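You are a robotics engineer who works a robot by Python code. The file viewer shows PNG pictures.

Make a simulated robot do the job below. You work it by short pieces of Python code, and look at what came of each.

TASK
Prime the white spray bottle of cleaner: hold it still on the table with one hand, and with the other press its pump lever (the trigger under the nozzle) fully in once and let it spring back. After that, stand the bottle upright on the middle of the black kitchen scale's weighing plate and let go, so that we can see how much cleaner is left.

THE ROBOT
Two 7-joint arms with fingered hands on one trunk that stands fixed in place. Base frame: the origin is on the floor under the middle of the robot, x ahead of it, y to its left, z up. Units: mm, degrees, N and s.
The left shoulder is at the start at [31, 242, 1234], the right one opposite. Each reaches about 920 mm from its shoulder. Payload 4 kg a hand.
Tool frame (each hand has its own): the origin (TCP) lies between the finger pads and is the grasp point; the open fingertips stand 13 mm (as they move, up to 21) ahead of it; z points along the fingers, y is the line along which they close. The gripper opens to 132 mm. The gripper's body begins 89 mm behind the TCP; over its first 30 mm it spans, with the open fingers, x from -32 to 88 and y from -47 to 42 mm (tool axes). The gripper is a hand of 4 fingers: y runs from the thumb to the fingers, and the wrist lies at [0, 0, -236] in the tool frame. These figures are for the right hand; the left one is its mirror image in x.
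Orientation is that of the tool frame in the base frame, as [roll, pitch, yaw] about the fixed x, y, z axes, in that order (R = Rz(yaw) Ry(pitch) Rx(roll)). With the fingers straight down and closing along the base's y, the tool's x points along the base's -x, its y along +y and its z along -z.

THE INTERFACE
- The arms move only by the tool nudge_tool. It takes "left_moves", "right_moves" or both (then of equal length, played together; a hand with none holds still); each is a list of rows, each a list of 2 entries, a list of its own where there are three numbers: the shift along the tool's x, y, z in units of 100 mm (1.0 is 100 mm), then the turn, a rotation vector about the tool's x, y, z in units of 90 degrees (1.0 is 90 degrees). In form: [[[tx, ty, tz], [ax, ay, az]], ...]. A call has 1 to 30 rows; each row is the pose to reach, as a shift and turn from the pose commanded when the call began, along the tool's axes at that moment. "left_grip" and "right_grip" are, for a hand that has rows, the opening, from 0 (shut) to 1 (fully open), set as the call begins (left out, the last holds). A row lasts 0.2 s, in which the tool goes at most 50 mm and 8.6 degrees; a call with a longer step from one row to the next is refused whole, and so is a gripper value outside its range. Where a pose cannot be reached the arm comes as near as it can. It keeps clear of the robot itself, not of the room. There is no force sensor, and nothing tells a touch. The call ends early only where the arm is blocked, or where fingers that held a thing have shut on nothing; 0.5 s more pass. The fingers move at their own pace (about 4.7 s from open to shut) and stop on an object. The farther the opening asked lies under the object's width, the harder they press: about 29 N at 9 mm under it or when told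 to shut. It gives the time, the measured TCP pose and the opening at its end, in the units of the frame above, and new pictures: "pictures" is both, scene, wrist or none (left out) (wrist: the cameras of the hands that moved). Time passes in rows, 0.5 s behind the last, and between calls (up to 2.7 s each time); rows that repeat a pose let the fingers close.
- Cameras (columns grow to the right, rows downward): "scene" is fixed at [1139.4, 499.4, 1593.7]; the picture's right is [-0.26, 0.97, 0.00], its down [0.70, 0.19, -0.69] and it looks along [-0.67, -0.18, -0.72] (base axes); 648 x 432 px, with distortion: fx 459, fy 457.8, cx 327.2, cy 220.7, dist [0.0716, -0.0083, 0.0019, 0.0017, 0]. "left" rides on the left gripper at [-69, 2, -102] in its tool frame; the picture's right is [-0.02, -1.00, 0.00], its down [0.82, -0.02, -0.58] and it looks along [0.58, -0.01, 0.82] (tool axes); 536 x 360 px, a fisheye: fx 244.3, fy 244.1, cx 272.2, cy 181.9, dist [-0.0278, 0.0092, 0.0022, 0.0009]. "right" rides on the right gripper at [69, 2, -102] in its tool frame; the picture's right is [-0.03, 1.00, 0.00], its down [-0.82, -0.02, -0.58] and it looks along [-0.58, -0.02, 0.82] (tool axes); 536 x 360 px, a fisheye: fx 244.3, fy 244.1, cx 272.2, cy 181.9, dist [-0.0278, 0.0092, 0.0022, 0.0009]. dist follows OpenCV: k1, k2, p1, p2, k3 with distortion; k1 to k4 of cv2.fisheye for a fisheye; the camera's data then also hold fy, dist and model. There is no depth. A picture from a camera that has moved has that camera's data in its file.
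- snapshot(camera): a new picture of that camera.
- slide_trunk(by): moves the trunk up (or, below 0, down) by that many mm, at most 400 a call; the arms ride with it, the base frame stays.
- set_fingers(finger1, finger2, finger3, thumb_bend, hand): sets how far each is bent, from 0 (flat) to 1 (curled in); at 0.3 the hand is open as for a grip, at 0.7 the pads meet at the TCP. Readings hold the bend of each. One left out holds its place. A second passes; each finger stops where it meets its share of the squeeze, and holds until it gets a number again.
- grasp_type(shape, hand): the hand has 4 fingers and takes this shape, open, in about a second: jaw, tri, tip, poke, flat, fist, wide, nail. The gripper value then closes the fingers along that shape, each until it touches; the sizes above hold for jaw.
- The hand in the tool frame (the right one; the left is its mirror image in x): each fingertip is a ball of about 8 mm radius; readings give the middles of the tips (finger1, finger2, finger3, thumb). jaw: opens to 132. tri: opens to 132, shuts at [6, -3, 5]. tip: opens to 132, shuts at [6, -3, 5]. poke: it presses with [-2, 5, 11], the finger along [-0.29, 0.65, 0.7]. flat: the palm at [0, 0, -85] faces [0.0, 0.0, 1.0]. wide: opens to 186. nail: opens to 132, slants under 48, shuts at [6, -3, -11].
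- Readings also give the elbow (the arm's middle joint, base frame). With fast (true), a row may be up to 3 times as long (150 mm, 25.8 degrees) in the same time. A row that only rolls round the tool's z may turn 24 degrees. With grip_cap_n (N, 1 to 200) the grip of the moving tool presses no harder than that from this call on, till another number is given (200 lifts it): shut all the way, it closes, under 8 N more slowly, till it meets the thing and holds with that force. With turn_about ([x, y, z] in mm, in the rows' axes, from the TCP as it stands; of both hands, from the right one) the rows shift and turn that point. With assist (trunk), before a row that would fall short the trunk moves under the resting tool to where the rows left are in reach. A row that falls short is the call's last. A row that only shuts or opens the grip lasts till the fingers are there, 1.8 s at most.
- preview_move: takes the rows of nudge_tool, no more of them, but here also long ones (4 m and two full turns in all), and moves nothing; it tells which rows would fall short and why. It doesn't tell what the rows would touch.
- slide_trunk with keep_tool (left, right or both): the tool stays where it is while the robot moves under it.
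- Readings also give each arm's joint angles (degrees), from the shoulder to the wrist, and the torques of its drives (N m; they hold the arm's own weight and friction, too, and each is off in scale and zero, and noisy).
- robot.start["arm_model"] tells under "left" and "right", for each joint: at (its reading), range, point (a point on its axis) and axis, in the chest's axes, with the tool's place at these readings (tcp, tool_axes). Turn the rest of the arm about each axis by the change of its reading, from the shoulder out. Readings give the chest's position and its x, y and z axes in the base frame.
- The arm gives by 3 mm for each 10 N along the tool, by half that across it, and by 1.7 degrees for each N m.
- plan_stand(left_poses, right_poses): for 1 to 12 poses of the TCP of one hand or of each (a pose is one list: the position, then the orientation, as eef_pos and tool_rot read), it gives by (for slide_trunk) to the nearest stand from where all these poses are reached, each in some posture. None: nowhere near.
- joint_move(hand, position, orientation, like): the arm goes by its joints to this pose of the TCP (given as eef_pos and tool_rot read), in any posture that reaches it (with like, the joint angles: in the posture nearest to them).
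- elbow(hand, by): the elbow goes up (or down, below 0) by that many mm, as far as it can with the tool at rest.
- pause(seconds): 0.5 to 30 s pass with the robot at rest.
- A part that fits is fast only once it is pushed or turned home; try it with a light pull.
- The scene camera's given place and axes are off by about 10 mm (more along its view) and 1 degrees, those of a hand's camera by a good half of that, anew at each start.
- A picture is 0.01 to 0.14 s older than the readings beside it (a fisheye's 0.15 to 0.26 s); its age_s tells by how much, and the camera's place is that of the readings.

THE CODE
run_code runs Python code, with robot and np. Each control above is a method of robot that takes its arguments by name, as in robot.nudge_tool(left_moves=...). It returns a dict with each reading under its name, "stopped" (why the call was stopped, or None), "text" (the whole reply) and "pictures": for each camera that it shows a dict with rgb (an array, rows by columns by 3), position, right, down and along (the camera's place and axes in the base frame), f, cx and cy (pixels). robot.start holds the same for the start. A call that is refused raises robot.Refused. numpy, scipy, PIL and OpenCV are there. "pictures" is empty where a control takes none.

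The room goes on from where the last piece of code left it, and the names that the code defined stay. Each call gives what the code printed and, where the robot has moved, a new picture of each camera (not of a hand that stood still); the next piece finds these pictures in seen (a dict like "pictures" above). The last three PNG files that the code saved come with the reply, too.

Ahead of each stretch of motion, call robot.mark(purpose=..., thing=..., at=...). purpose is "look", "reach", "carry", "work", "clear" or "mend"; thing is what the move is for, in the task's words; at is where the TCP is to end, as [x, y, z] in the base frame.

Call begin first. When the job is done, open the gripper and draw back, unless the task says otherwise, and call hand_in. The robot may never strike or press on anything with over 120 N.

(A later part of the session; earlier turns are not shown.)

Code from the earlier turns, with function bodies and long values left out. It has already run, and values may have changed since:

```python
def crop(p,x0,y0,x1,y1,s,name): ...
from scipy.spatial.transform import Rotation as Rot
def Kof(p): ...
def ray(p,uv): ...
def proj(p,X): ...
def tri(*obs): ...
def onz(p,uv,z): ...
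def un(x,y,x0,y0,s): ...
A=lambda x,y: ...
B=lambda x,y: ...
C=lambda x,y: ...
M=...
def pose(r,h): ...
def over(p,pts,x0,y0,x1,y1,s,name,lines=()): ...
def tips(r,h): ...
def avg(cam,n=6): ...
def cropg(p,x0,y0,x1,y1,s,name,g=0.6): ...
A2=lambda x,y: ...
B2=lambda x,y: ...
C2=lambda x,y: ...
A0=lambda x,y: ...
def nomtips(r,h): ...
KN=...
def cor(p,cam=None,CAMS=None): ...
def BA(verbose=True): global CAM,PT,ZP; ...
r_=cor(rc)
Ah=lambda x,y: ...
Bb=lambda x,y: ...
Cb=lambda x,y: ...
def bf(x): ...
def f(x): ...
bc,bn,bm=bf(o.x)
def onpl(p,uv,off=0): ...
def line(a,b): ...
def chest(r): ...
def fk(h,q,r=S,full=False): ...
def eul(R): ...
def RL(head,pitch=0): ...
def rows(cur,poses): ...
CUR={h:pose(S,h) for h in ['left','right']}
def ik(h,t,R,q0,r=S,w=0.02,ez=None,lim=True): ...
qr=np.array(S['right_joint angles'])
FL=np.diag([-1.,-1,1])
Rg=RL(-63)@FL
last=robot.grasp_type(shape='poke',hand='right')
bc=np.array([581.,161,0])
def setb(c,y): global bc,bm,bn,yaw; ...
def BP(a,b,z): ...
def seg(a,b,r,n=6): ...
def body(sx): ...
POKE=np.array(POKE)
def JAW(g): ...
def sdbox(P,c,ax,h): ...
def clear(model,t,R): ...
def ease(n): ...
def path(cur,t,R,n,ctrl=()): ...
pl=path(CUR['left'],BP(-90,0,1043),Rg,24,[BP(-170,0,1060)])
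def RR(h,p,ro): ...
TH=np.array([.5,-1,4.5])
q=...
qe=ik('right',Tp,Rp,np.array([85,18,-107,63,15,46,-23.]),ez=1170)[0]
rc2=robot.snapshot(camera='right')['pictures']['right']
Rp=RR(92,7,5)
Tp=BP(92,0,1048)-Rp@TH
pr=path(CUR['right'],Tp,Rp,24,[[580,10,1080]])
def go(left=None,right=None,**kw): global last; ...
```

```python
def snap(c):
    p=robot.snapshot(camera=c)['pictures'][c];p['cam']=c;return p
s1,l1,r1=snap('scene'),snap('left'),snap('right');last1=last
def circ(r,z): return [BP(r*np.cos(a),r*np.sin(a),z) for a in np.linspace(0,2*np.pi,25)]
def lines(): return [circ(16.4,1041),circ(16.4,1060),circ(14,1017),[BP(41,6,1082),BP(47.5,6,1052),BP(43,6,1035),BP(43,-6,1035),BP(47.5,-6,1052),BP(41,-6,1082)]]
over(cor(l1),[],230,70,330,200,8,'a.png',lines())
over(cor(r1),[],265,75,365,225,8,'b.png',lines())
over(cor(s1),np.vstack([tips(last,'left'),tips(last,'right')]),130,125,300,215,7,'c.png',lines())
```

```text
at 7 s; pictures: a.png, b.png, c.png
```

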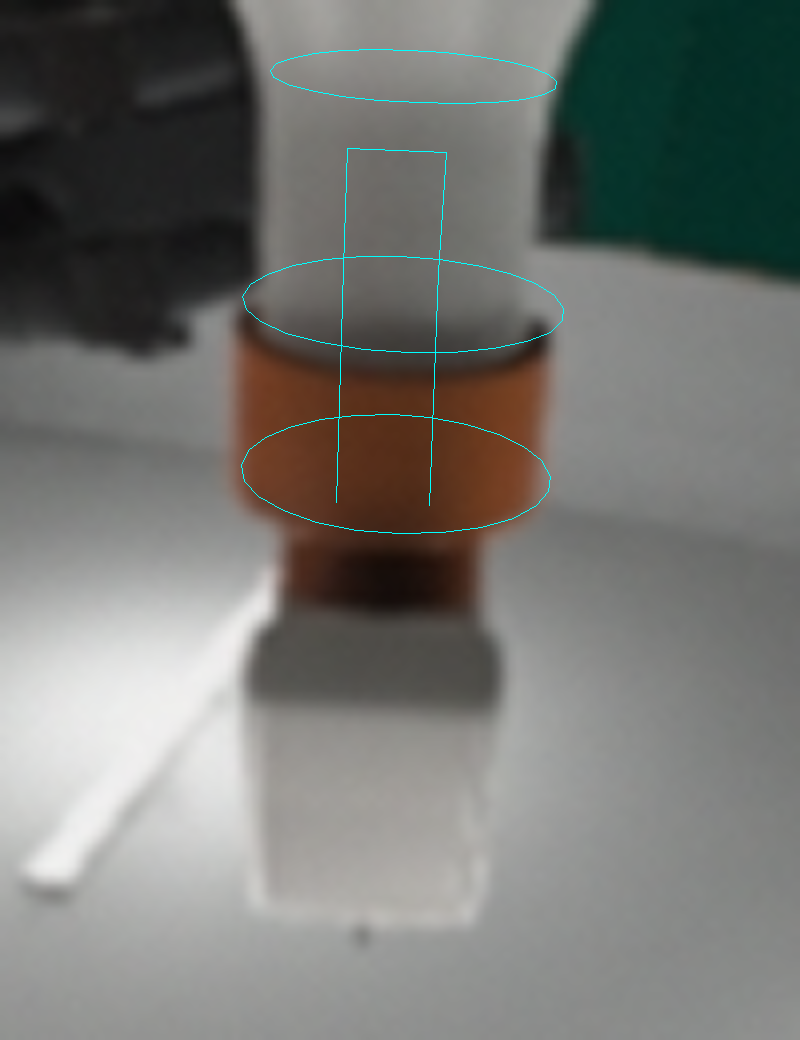

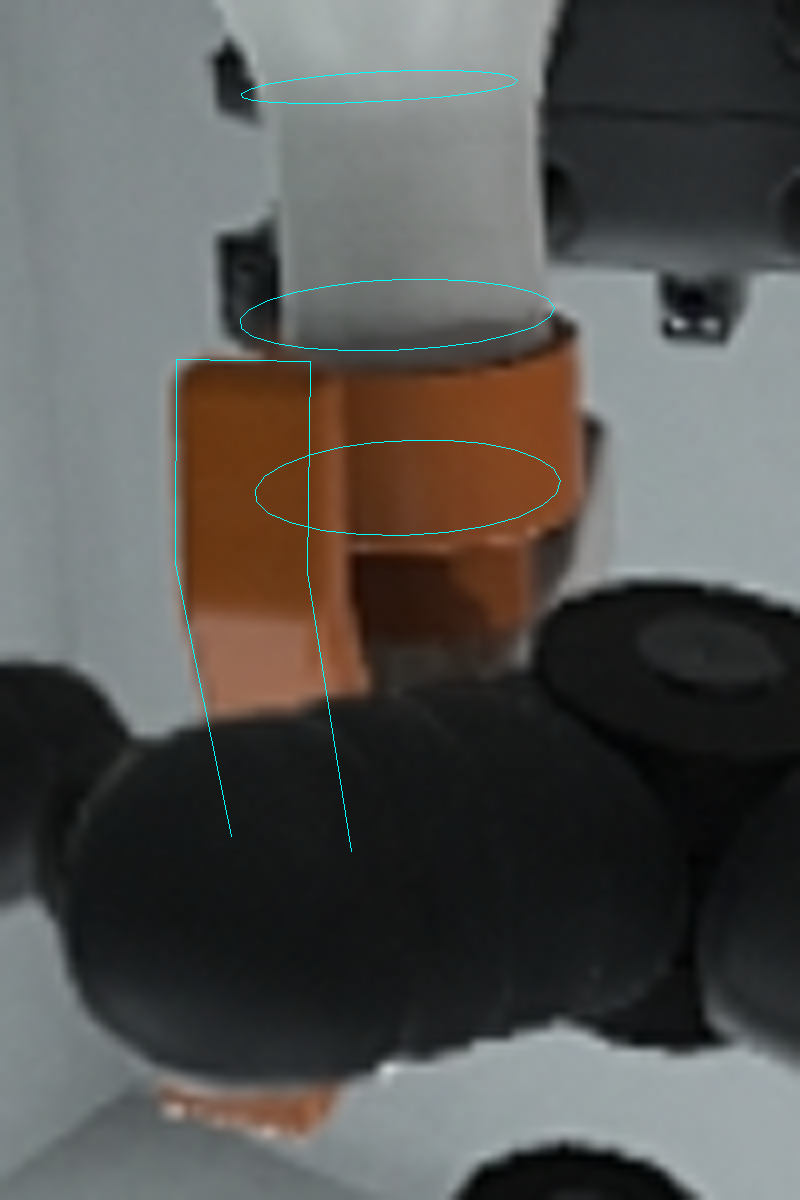

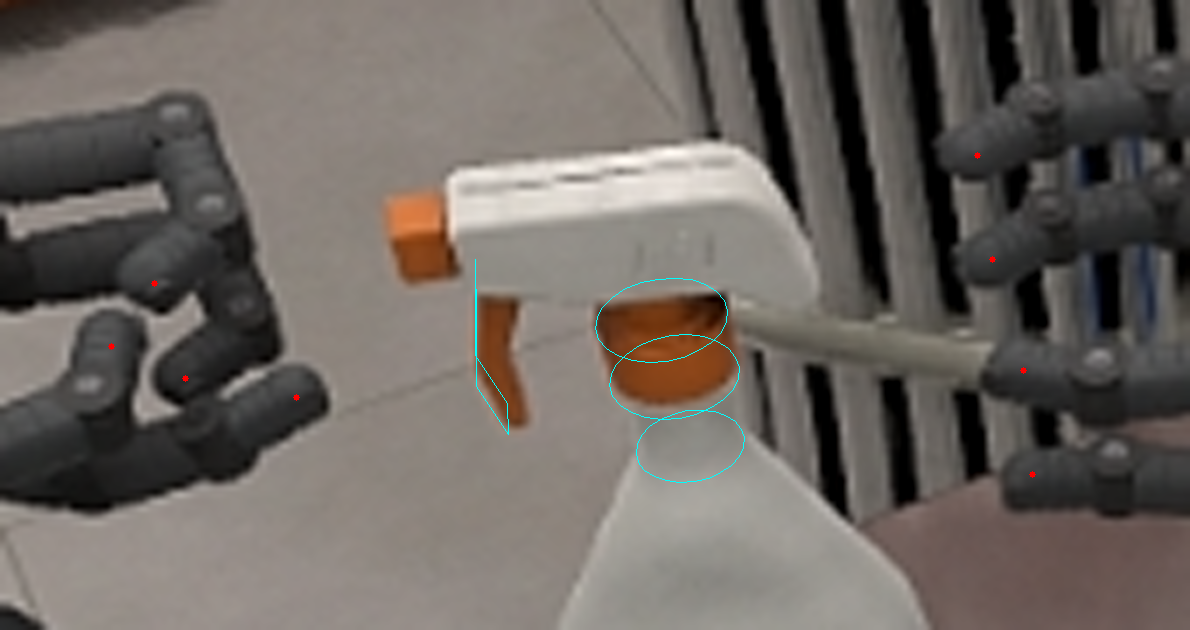

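```python
La=lambda x,y:un(x,y,230,70,8);Rb=lambda x,y:un(x,y,265,75,8);Sc=lambda x,y:un(x,y,130,125,7)
M['colbot']=[(l1,La(393.5,329)),(r1,Rb(423,340)),(s1,Sc(671,362))]
M['coltop']=[(l1,La(387,489)),(r1,Rb(433,503))]
M['ttip'].append((r1,Rb(257,366)))
tl1,tr1=tips(last1,'left'),tips(last1,'right')
KN+=[(s1,Sc(297,395),tr1[3],.8),(s1,Sc(1035,479),tl1[0],.9) if False else (s1,Sc(113,341),tr1[2],.9)]
pp=proj(cor(s1),tl1)
for uv in [Sc(1035,479),Sc(1015,370),Sc(986,256),Sc(970,150)]:
    KN.append((s1,uv,tl1[np.argmin(np.linalg.norm(pp-uv,axis=1))],.9))
BA()
d=PT['ttip']-PT['colbot'];print('yaw',np.degrees(np.arctan2(d[1],d[0])),np.hypot(d[0],d[1]));d=PT['noztop']-PT['colbot'];print(np.degrees(np.arctan2(d[1],d[0])))
setb((PT['colbot']+PT['coltop'])/2,-63.5)
print(bc,'knee',onpl(cor(r1),Rb(182,603),6),onpl(cor(r1),Rb(322,617),-6))
def ona(p,uv,a):
    o_,d=ray(p,uv);X=o_+d*((bc+a*bn-o_)@bn)/(d@bn);return np.array([(X-bc)@bm,X[2]])
print('knee',ona(cor(r1),Rb(182,603),48),ona(cor(r1),Rb(322,617),48),'tip',ona(cor(r1),Rb(174,385),44),ona(cor(r1),Rb(322,390),44))
print('tail',ona(cor(l1),La(247,700),-38),ona(cor(l1),La(500,712),-38),'neck',[ona(cor(l1),La(*u),0) for u in[(256,200),(540,210),(256,100),(556,110)]])
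```

```text
{'scene': [1.49, 1.93, 4.91, -0.43, -0.21, 0.48], 'left': [-5.31, 4.0, 3.21, -0.02, -0.12, -0.39], 'right': [1.97, 1.03, 1.02, -0.35, -0.11, -0.08]} planes [837.4 854.6] [2.4 2. ] rms 0.577982483524115
card1 [340.2 445.4 837.4] [1.5 1.4 2.4] [0.2, 0.1, 0.0]
card2 [256.3 542.7 837.4] [2.1 1.7 2.4] [0.1, 0.1]
card3 [198.1 492.4 837.3] [2.5 1.8 2.4] [0.5, 0.2]
card4 [282.1 395.9 837.4] [1.9 1.5 2.4] [0.2, 0.2]
knob [396.8 595.3 898. ] [1.7 1.5 2.3] [0.2, 0.1]
d1 [600.9 459.3 854.5] [1.7 1.4 2. ] [0.2, 0.5]
d2 [558.4 502.9 854.6] [1.7 1.4 2. ] [0.2, 0.2]
d3 [575.4 519.6 854.7] [1.8 1.4 2. ] [0.3, 0.3]
d4 [618.5 477.1 854.6] [1.6 1.3 2. ] [0.0, 0.0]
tare [633.8 443.  856.8] [1.6 1.3 2. ] [0.1, 0.1]
logo [730.2 632.3 854.6] [1.8 1.7 2. ] [0.1, 0.3]
ink [470.8 737.1 850.2] [2.2 2.  2.4] [0.0, 0.0]
led [689.6   5.8 999.2] [1.2 1.  1.3] [0.2, 0.2]
slogo [709.5  46.9 859.3] [1.5 1.2 1.8] [0.1, 0.1]
ttip [ 599.4  124.4 1035.3] [0.6 0.7 0.8] [1.4, 1.7, 0.6]
noztop [ 604.9  115.9 1102.8] [1.1 0.9 0.9] [0.0, 0.0]
colbot [ 579.   160.3 1044. ] [0.6 1.  0.5] [0.2, 0.3, 0.3]
coltop [ 578.9  160.7 1062. ] [0.7 1.2 0.6] [0.2, 0.3]
[[-0.3, -0.7], [-0.0, 0.4], [0.3, 0.1], [-0.4, 0.0], [-0.7, 0.2], [0.2, 0.1], [0.5, 1.3], [1.3, -0.4], [1.2, -0.3], [1.0, 1.6], [1.3, 1.4], [1.4, -0.3], [1.1, -1.2], [1.4, 0.4], [0.0, 0.3], [-0.0, 0.7], [-0.5, -0.7], [1.0, 0.1], [0.8, 0.4], [0.9, 0.7]]
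yaw -60.38971889409206 41.341500269893935
-59.760489556165425
[578.9 160.5   0. ] knee [  53.6 1053. ] [  52.8 1053.7]
knee [   8.5 1055.4] [  -4.2 1055.7] tip [   9.  1036.8] [  -4.2 1037. ]
tail [ -13.1 1066.8] [   9.8 1067.4] neck [array([ -14.1, 1030.5]), array([  14.3, 1030.5]), array([ -14.2, 1020. ]), array([  15.2, 1019.9])]
at 7 s; pictures: none, as the robot has not moved
```

```python
setb([579,160.5],-61)
CUR={h:pose(last,h) for h in CUR}
Rg=RL(-61)@FL;G=BP(-5,0,1039.5)
robot.mark(purpose='reach',thing='white spray bottle',at=G.tolist())
go(path(CUR['left'],G,Rg,7),left_grip=0.38);
s2,l2,r2=snap('scene'),snap('left'),snap('right')
over(cor(l2),tips(last,'left'),180,70,380,270,5,'a.png',[circ(16.2,1044),circ(16.2,1062)])
over(cor(r2),tips(last,'left'),255,65,375,185,8,'b.png',[circ(16.2,1044),circ(16.2,1062)])
over(cor(s2),tips(last,'left'),130,125,300,215,7,'c.png')
```

```text
time: 9.2
left_eef_pos: [576.6, 165.0, 1037.0]
left_tool_rot: [81.0, -89.8, 38.1]
left_finger_gap: 50.6
left_shape: jaw
left_bend: [0.55, 0.55, 0.55, 0.55]
left_fingertips: [[-17.6, 32.8, 4.8], [18.2, 33.2, 5.1], [17.4, -32.3, 5.4], [-17.8, -33.0, 4.4]]
left_joint angles: [53.1, 61.0, -70.0, 98.8, 4.2, 27.0, -27.2]
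left_joint torques: [18.97, 8.58, 6.94, 3.01, 0.41, 0.38, 0.06]
left_elbow: [191.7, 538.0, 1115.6]
right_eef_pos: [621.0, 72.7, 1049.7]
right_tool_rot: [142.9, 81.2, -125.7]
right_finger_gap: 0.3
right_shape: poke
right_bend: [0.8, 0.81, 0.81, 0.31]
right_fingertips: [[18.1, 11.4, -33.0], [-18.4, 10.4, -32.3], [-18.0, -11.3, -32.8], [0.1, 0.5, 5.3]]
right_joint angles: [56.2, 11.0, -39.5, 59.6, 115.4, -67.1, -160.3]
right_joint torques: [21.92, -0.86, 6.93, 6.0, 0.86, -0.07, 0.14]
right_elbow: [328.6, -288.4, 1045.9]
left joints allow a turn about the tool's z of: [200.0, -240.0]
trunk travel left (down, up): [-460.0, 295.0]
chest position: [12.6, -0.7, 1234.3]
chest axes: [[0.9991, 0.0, -0.0434], [0.0, 1.0, 0.0], [0.0434, 0.0, 0.9991]]
left err [ 0.   0.1 -2.5] [-0.1  0.2  0.1]
right err [ 0.2 -0.1 -0.1] [0. 0. 0.]
at 9 s; pictures: scene, left, a.png, b.png, c.png
```

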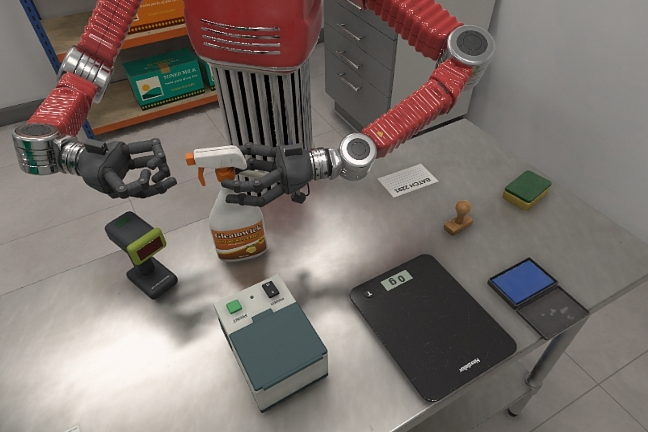

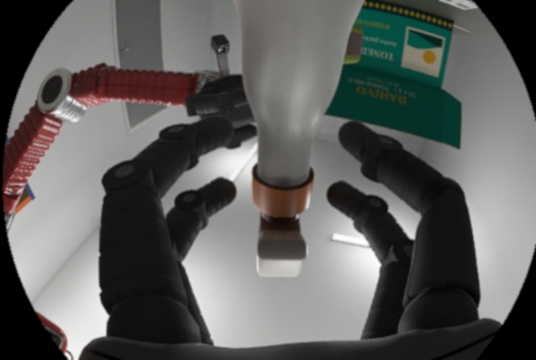

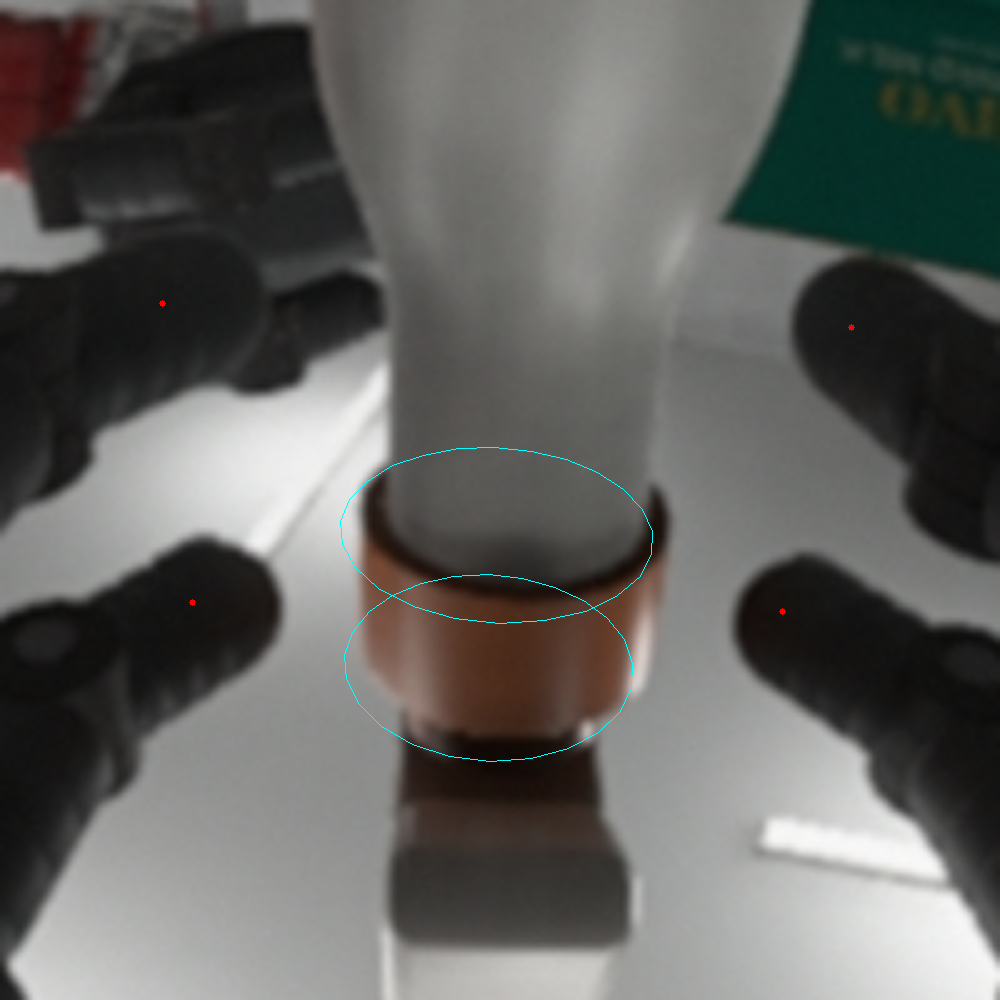

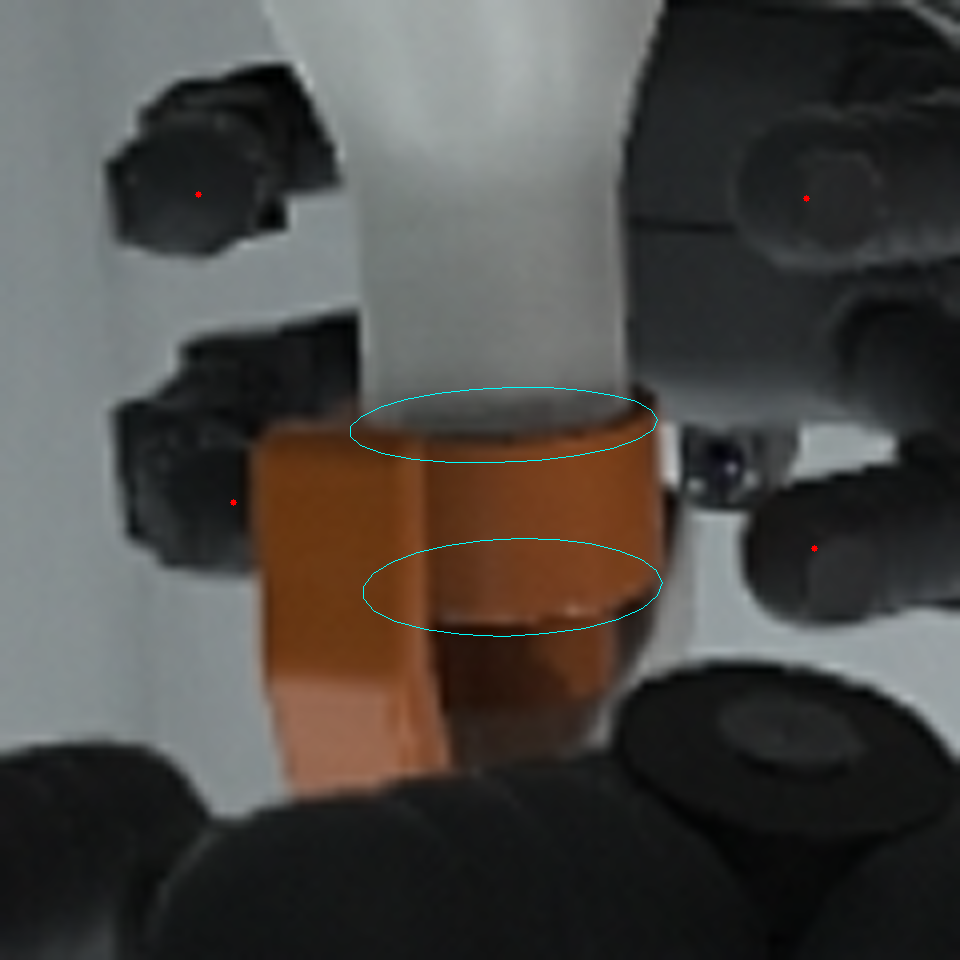

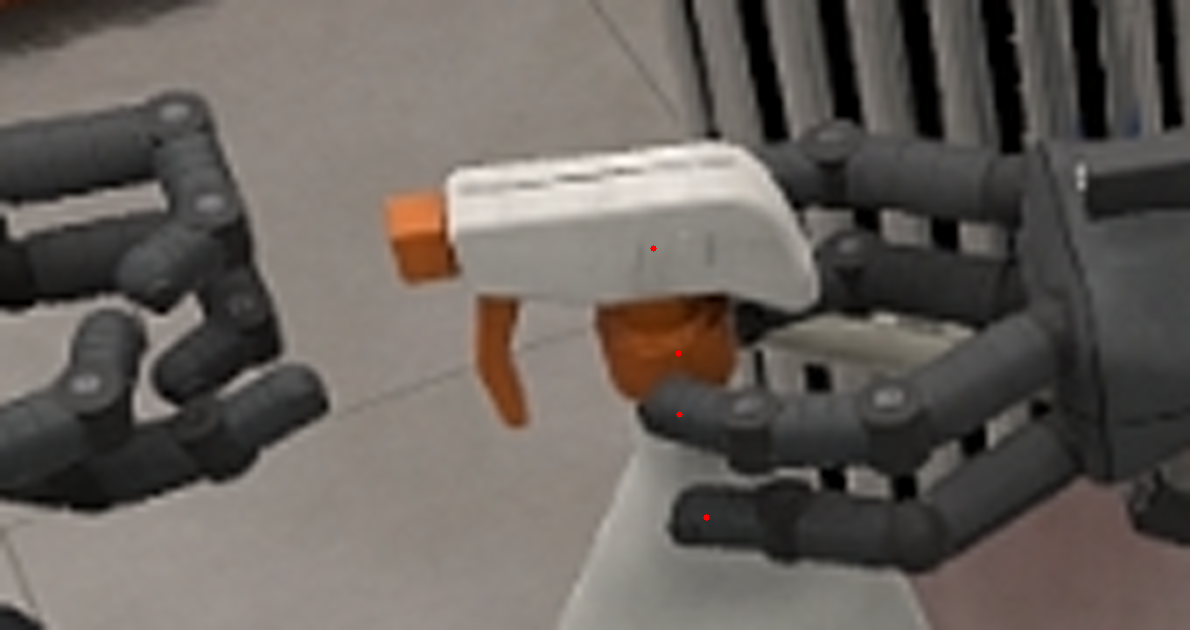

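```python
CUR={h:pose(last,h) for h in CUR}
robot.mark(purpose='reach',thing='white spray bottle',at=CUR['left'][0].tolist())
go([CUR['left']],left_grip=0.0);
def views(tag=None):
    global s3,l3,r3
    s3,l3,r3=snap('scene'),snap('left'),snap('right')
    cropg(l3,180,70,380,290,4,'a.png',0.7)
    cropg(r3,245,65,375,235,6,'b.png',0.7)
    over(cor(s3),tips(last,'right')[3:],130,125,300,215,7,'c.png')
views()
```

```text
time: 10.9
left_eef_pos: [577.3, 164.4, 1038.3]
left_tool_rot: [46.7, -89.8, 72.2]
left_finger_gap: 26.8
left_shape: jaw
left_bend: [0.63, 0.62, 0.63, 0.62]
left_fingertips: [[-18.0, 20.4, 4.0], [18.2, 21.2, 5.6], [18.5, -19.6, 4.0], [-18.2, -18.5, 4.0]]
left_joint angles: [53.1, 60.9, -70.0, 98.8, 4.3, 27.0, -27.3]
left_joint torques: [17.19, 9.12, 6.93, 2.16, 0.45, 0.58, 0.03]
left_elbow: [189.2, 538.3, 1113.2]
right_eef_pos: [621.0, 72.6, 1049.8]
right_tool_rot: [142.9, 81.2, -125.7]
right_finger_gap: 0.3
right_shape: poke
right_bend: [0.8, 0.81, 0.81, 0.31]
right_fingertips: [[18.1, 11.4, -33.0], [-18.4, 10.4, -32.3], [-18.0, -11.3, -32.8], [0.1, 0.5, 5.3]]
right_joint angles: [56.2, 11.0, -39.5, 59.5, 115.4, -67.1, -160.3]
right_joint torques: [22.11, -0.63, 7.39, 6.0, 0.88, 0.0, 0.14]
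right_elbow: [328.6, -288.4, 1045.9]
left joints allow a turn about the tool's z of: [200.0, -240.0]
trunk travel left (down, up): [-460.0, 295.0]
chest position: [12.6, -0.8, 1234.3]
chest axes: [[0.9991, 0.0, -0.0434], [0.0, 1.0, 0.0001], [0.0434, -0.0001, 0.9991]]
left err [ 0.7 -0.6  1.3] [-0.1 -0.1 -0.2]
right err [ 0.  -0.1  0.1] [0. 0. 0.]
at 11 s; pictures: scene, left, a.png, b.png, c.png
```

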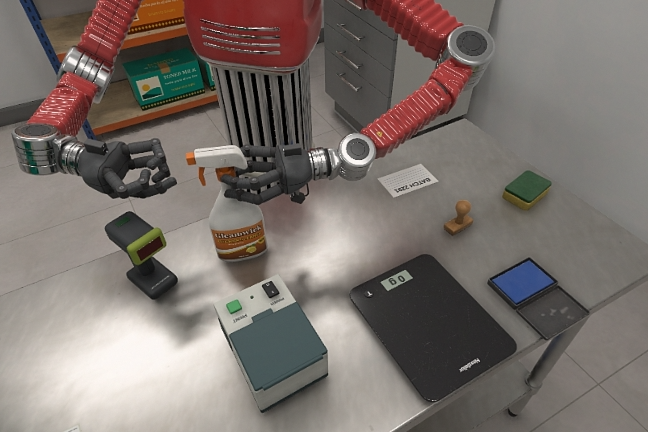

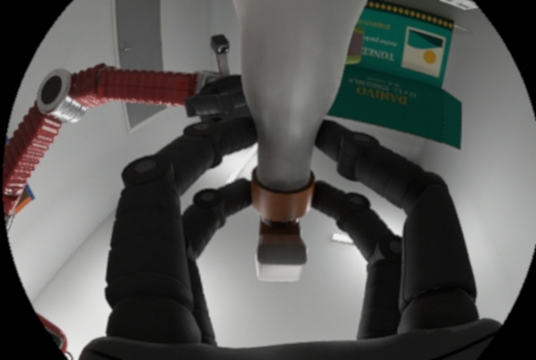

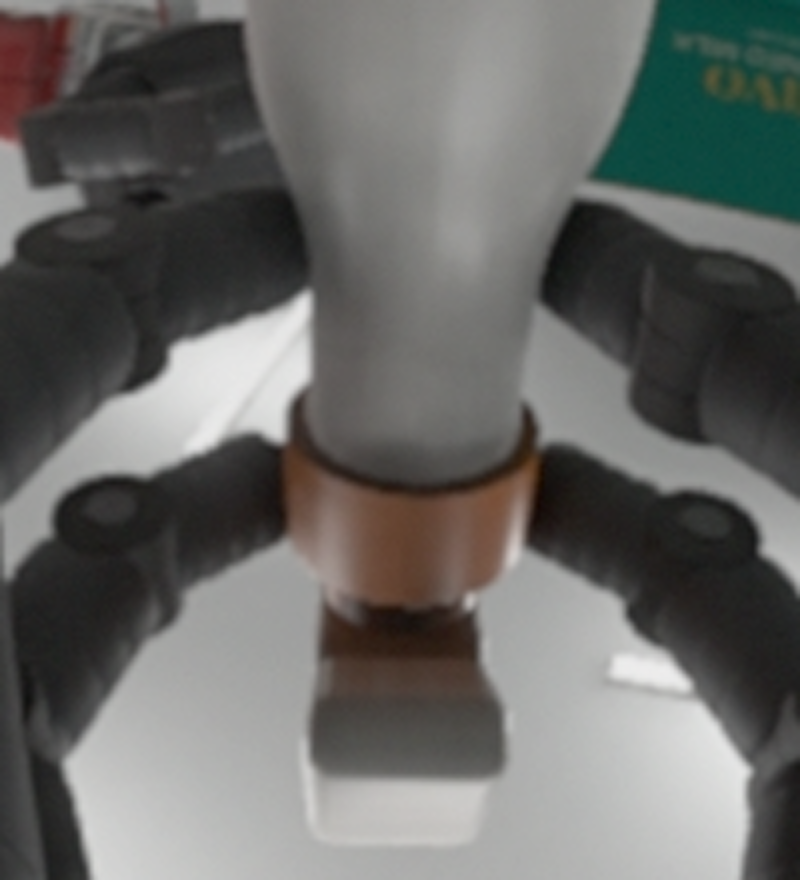

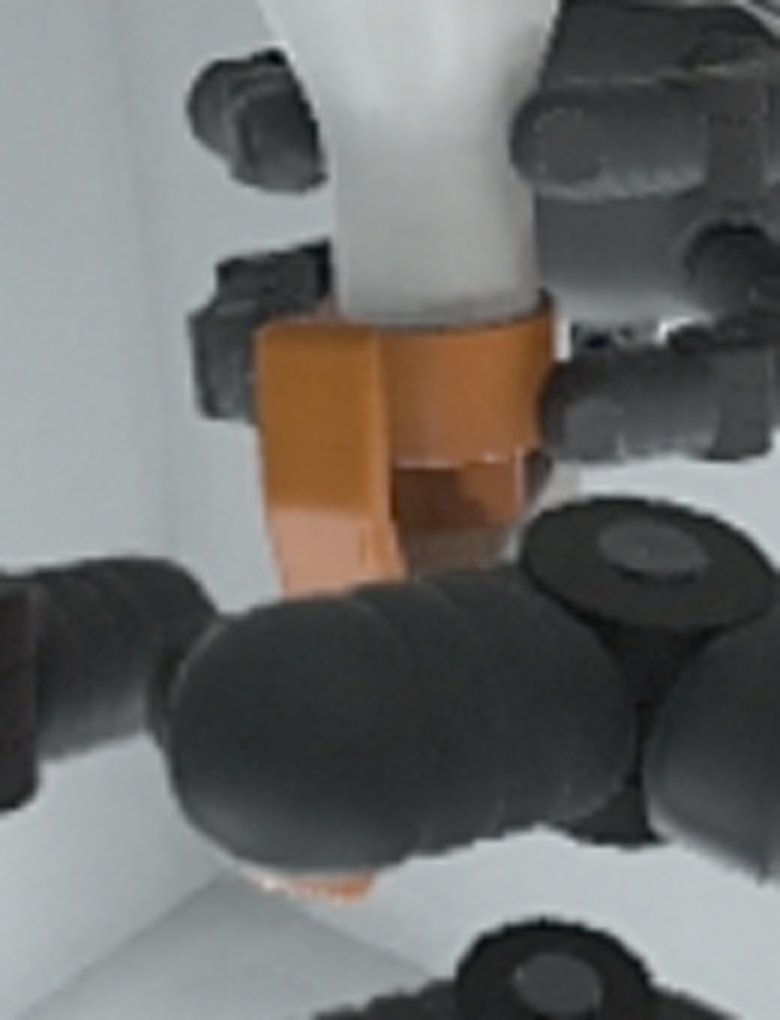

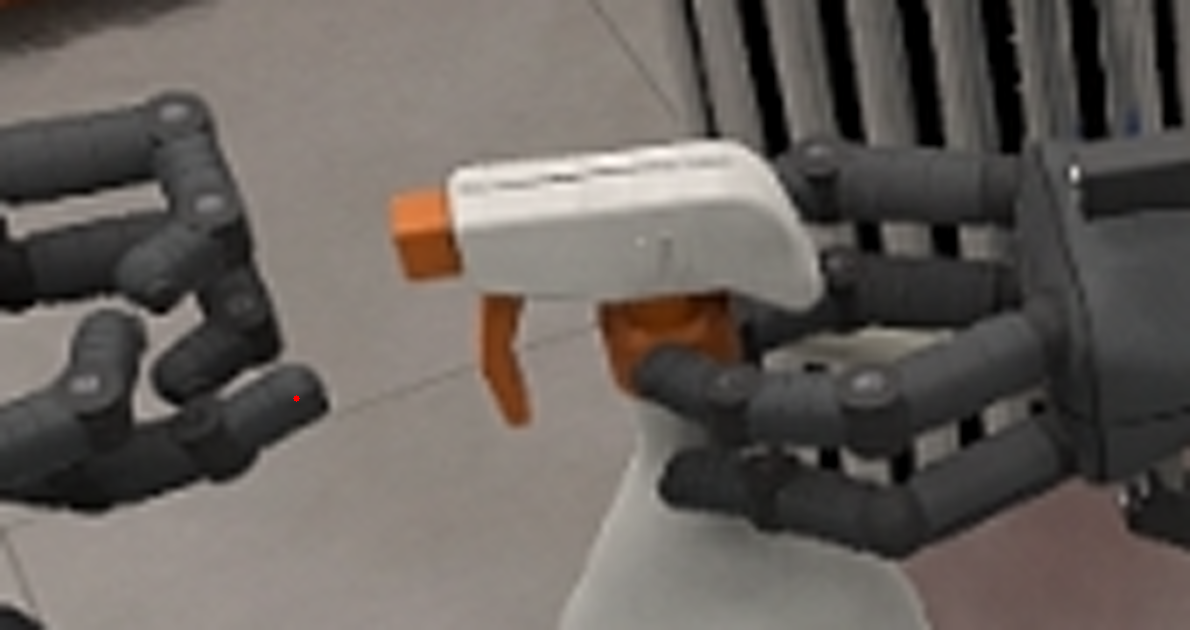

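```python
Rc=lambda x,y:un(x,y,245,65,6)
sH,lH,rH,lastH=s3,l3,r3,last
tt,e=tri((cor(rH),Rc(318,330)),(cor(sH),Sc(516,421)));print(tt,e,(tt-bc)@bn,(tt-bc)@bm)
kn,e=tri((cor(rH),Rc(317,510)),(cor(sH),Sc(482,358)));print(kn,e,(kn-bc)@bn,(kn-bc)@bm)
lat=((tt+kn)/2-bc)@bm
TH=np.array([.3,0,5.]);Rp=CUR['right'][1]
T1=BP(57,lat,1048)-Rp@TH
print(clear(POKE,T1,Rp))
robot.mark(purpose='reach',thing='pump lever of the spray bottle',at=T1.tolist())
go(right=path(CUR['right'],T1,Rp,4));views()
th=tips(last,'right')[3];print('thumb',(th-bc)@bn,(th-bc)@bm,th[2])
```

```text
[ 599.6  124.2 1034.6] [0.8, 0.8] 41.70782956267874 0.38997706425780065
[ 601.3  120.6 1055.6] [0.0, 0.0] 45.708938804975354 0.11119779601431584
{'noz': 22, 'head': 21, 'body': 61, 'scan': 18}
time: 12.3
left_eef_pos: [577.3, 164.5, 1038.3]
left_tool_rot: [46.9, -89.7, 72.1]
left_finger_gap: 26.8
left_shape: jaw
left_bend: [0.63, 0.62, 0.63, 0.62]
left_fingertips: [[-18.0, 20.4, 4.0], [18.2, 21.2, 5.6], [18.5, -19.6, 4.0], [-18.2, -18.5, 4.0]]
left_joint angles: [53.1, 61.0, -70.0, 98.9, 4.2, 26.9, -27.2]
left_joint torques: [17.56, 10.4, 6.31, 2.26, 0.33, 0.42, 0.07]
left_elbow: [190.7, 538.5, 1116.5]
right_eef_pos: [605.7, 105.2, 1049.1]
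right_tool_rot: [144.3, 81.5, -124.4]
right_finger_gap: 0.3
right_shape: poke
right_bend: [0.8, 0.81, 0.81, 0.31]
right_fingertips: [[18.1, 11.4, -33.0], [-18.4, 10.4, -32.3], [-18.0, -11.3, -32.8], [0.1, 0.5, 5.3]]
right_joint angles: [55.2, 9.7, -42.0, 63.3, 114.4, -62.6, -158.3]
right_joint torques: [21.53, -1.51, 7.46, 6.44, 0.8, 0.05, 0.12]
right_elbow: [325.5, -283.8, 1037.4]
right joints allow a turn about the tool's z of: [350.0, -10.0]
trunk travel left (down, up): [-460.0, 295.0]
chest position: [12.4, 0.4, 1232.4]
chest axes: [[0.999, 0.0, -0.0438], [0.0, 1.0, 0.0001], [0.0438, -0.0001, 0.999]]
left err [ 0.7 -0.5  1.3] [-0.2 -0.1 -0.1]
right err [-1.3 -0.6  0.2] [ 0.1 -0.3 -0.1]
thumb 56.412231071896635 -1.489282810361828 1048.4080468392149
at 12 s; pictures: scene, right, a.png, b.png, c.png
```

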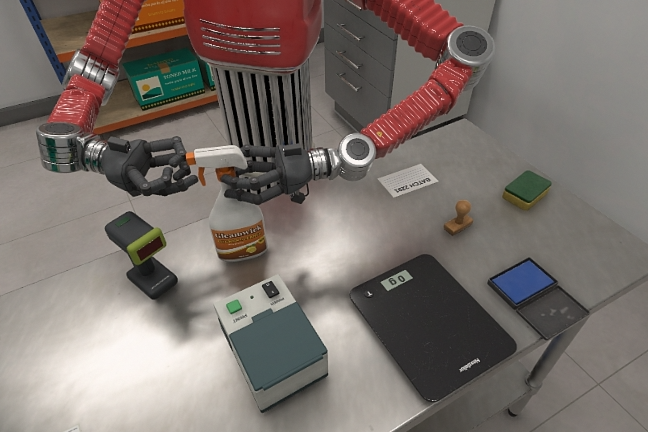

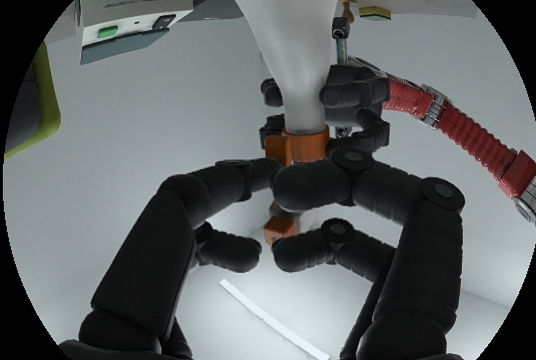

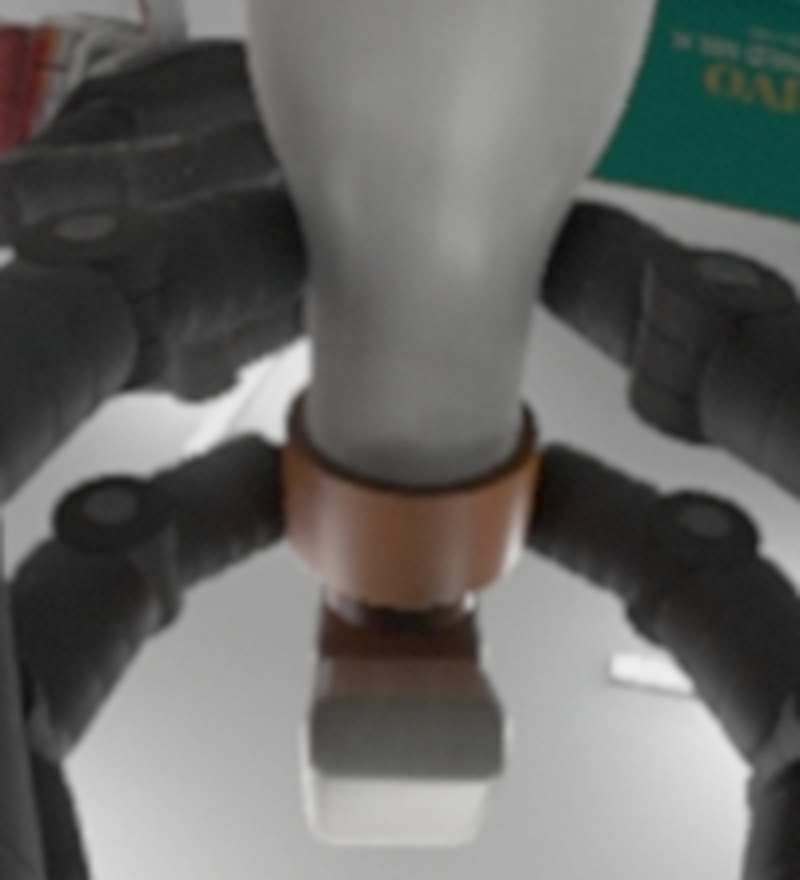

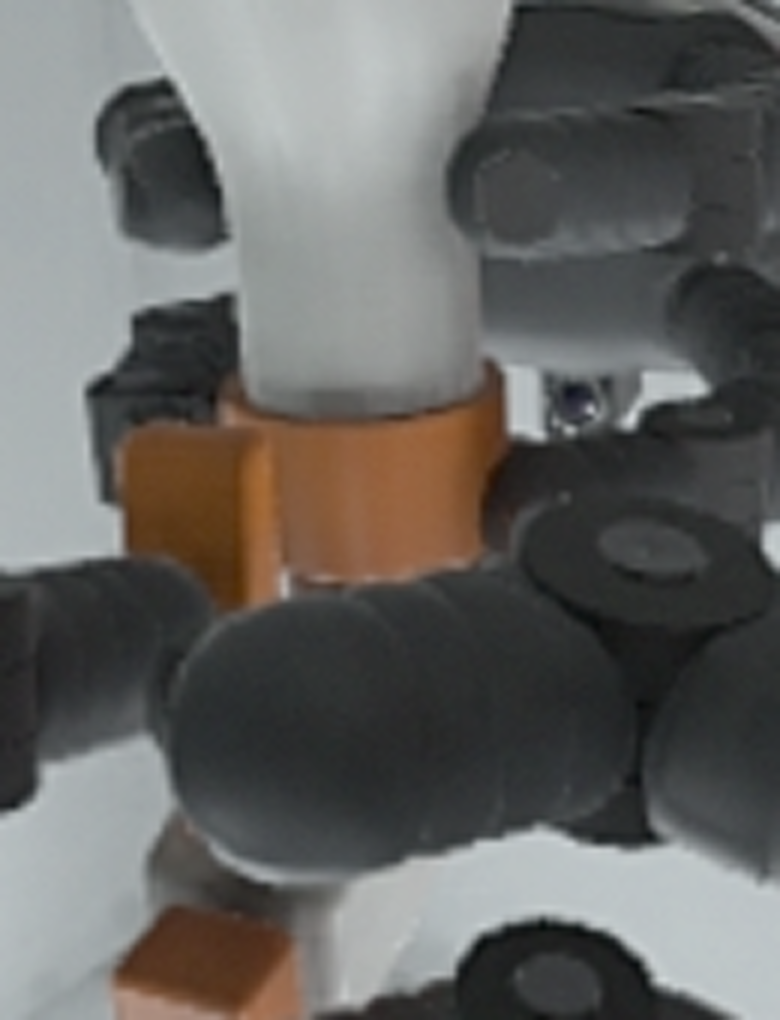

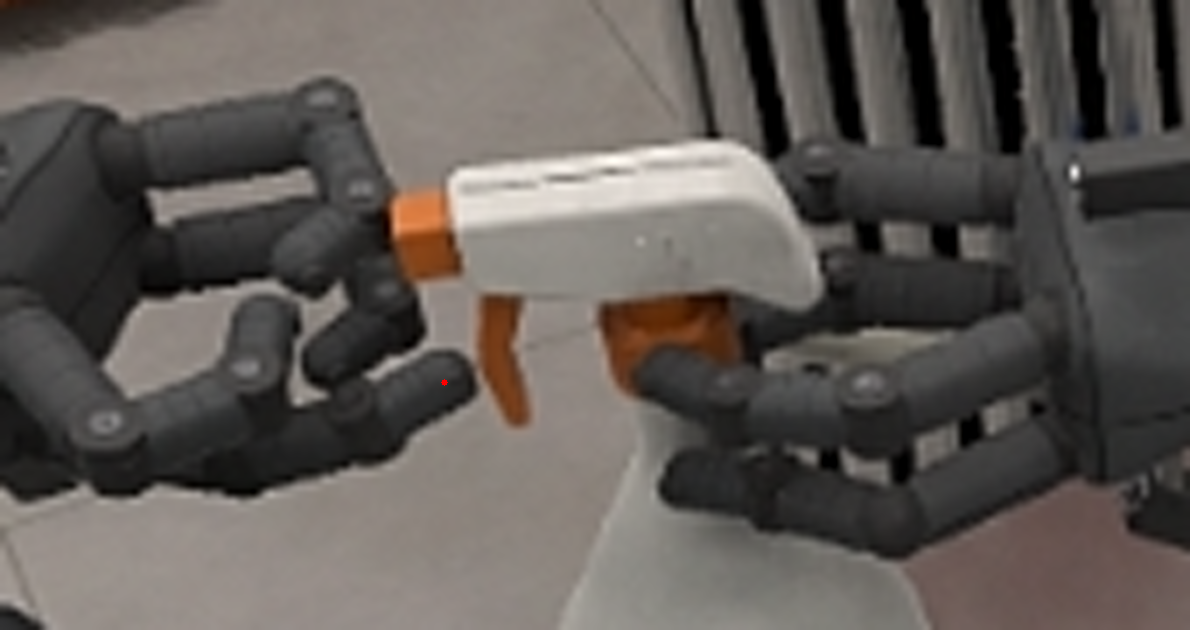

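```python
sP,lP,rP,lastP=s3,l3,r3,last
CUR['right']=pose(last,'right');Rp=CUR['right'][1];TH=np.array([.1,.5,5.3])
def PP(a,z=1048,b=0.3): return (BP(a,b,z)-Rp@TH,Rp)
robot.mark(purpose='work',thing='pump lever of the spray bottle',at=PP(35)[0].tolist())
go(right=[PP(a) for a in(54,50,46,42,38,35)]);views()
def rep():
    th=tips(last,'right')[3];print('thumb',(th-bc)@bn,(th-bc)@bm,th[2],'left moved',np.array(last['left_eef_pos'])-lastP['left_eef_pos'])
    for h in('left','right'): print(h,'dtorque',np.round(np.array(last[h+'_joint torques'])-lastP[h+'_joint torques'],2).tolist())
rep()
```

```text
time: 13.9
left_eef_pos: [576.1, 169.2, 1038.6]
left_tool_rot: [27.4, -89.7, 91.9]
left_finger_gap: 27.0
left_shape: jaw
left_bend: [0.63, 0.62, 0.63, 0.62]
left_fingertips: [[-18.0, 20.4, 4.0], [18.8, 21.2, 4.5], [18.5, -19.6, 4.0], [-18.2, -18.5, 4.0]]
left_joint angles: [52.7, 61.5, -69.5, 99.0, 4.7, 27.2, -27.6]
left_joint torques: [16.17, 4.22, 5.76, 4.4, 0.14, 0.27, -0.02]
left_elbow: [186.9, 536.9, 1117.2]
right_eef_pos: [601.5, 120.8, 1048.8]
right_tool_rot: [144.9, 81.5, -124.1]
right_finger_gap: 0.3
right_shape: poke
right_bend: [0.8, 0.81, 0.81, 0.31]
right_fingertips: [[18.1, 11.4, -33.0], [-18.4, 10.4, -32.3], [-18.0, -11.3, -32.8], [0.1, -1.3, 6.1]]
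right_joint angles: [54.6, 8.8, -42.5, 64.5, 112.9, -60.7, -157.2]
right_joint torques: [21.2, -8.69, 4.48, 8.49, 1.26, -0.7, 0.04]
right_elbow: [321.8, -274.4, 1034.0]
right joints allow a turn about the tool's z of: [350.0, -10.0]
trunk travel left (down, up): [-460.0, 295.0]
chest position: [12.2, 0.3, 1232.4]
chest axes: [[0.999, -0.0001, -0.0436], [0.0001, 1.0, 0.0002], [0.0436, -0.0002, 0.999]]
left err [-0.5  4.2  1.6] [-0.2 -0.2  0.2]
right err [ 4.6 -4.   0.1] [-0.  -0.1 -0.3]
thumb 40.890155640362835 4.374218826220204 1047.852935479167 left moved [-1.2  4.7  0.3]
left dtorque [-1.39, -6.18, -0.55, 2.14, -0.19, -0.15, -0.09]
right dtorque [-0.33, -7.18, -2.98, 2.05, 0.46, -0.75, -0.08]
at 14 s; pictures: scene, right, left, a.png, b.png, c.png
```

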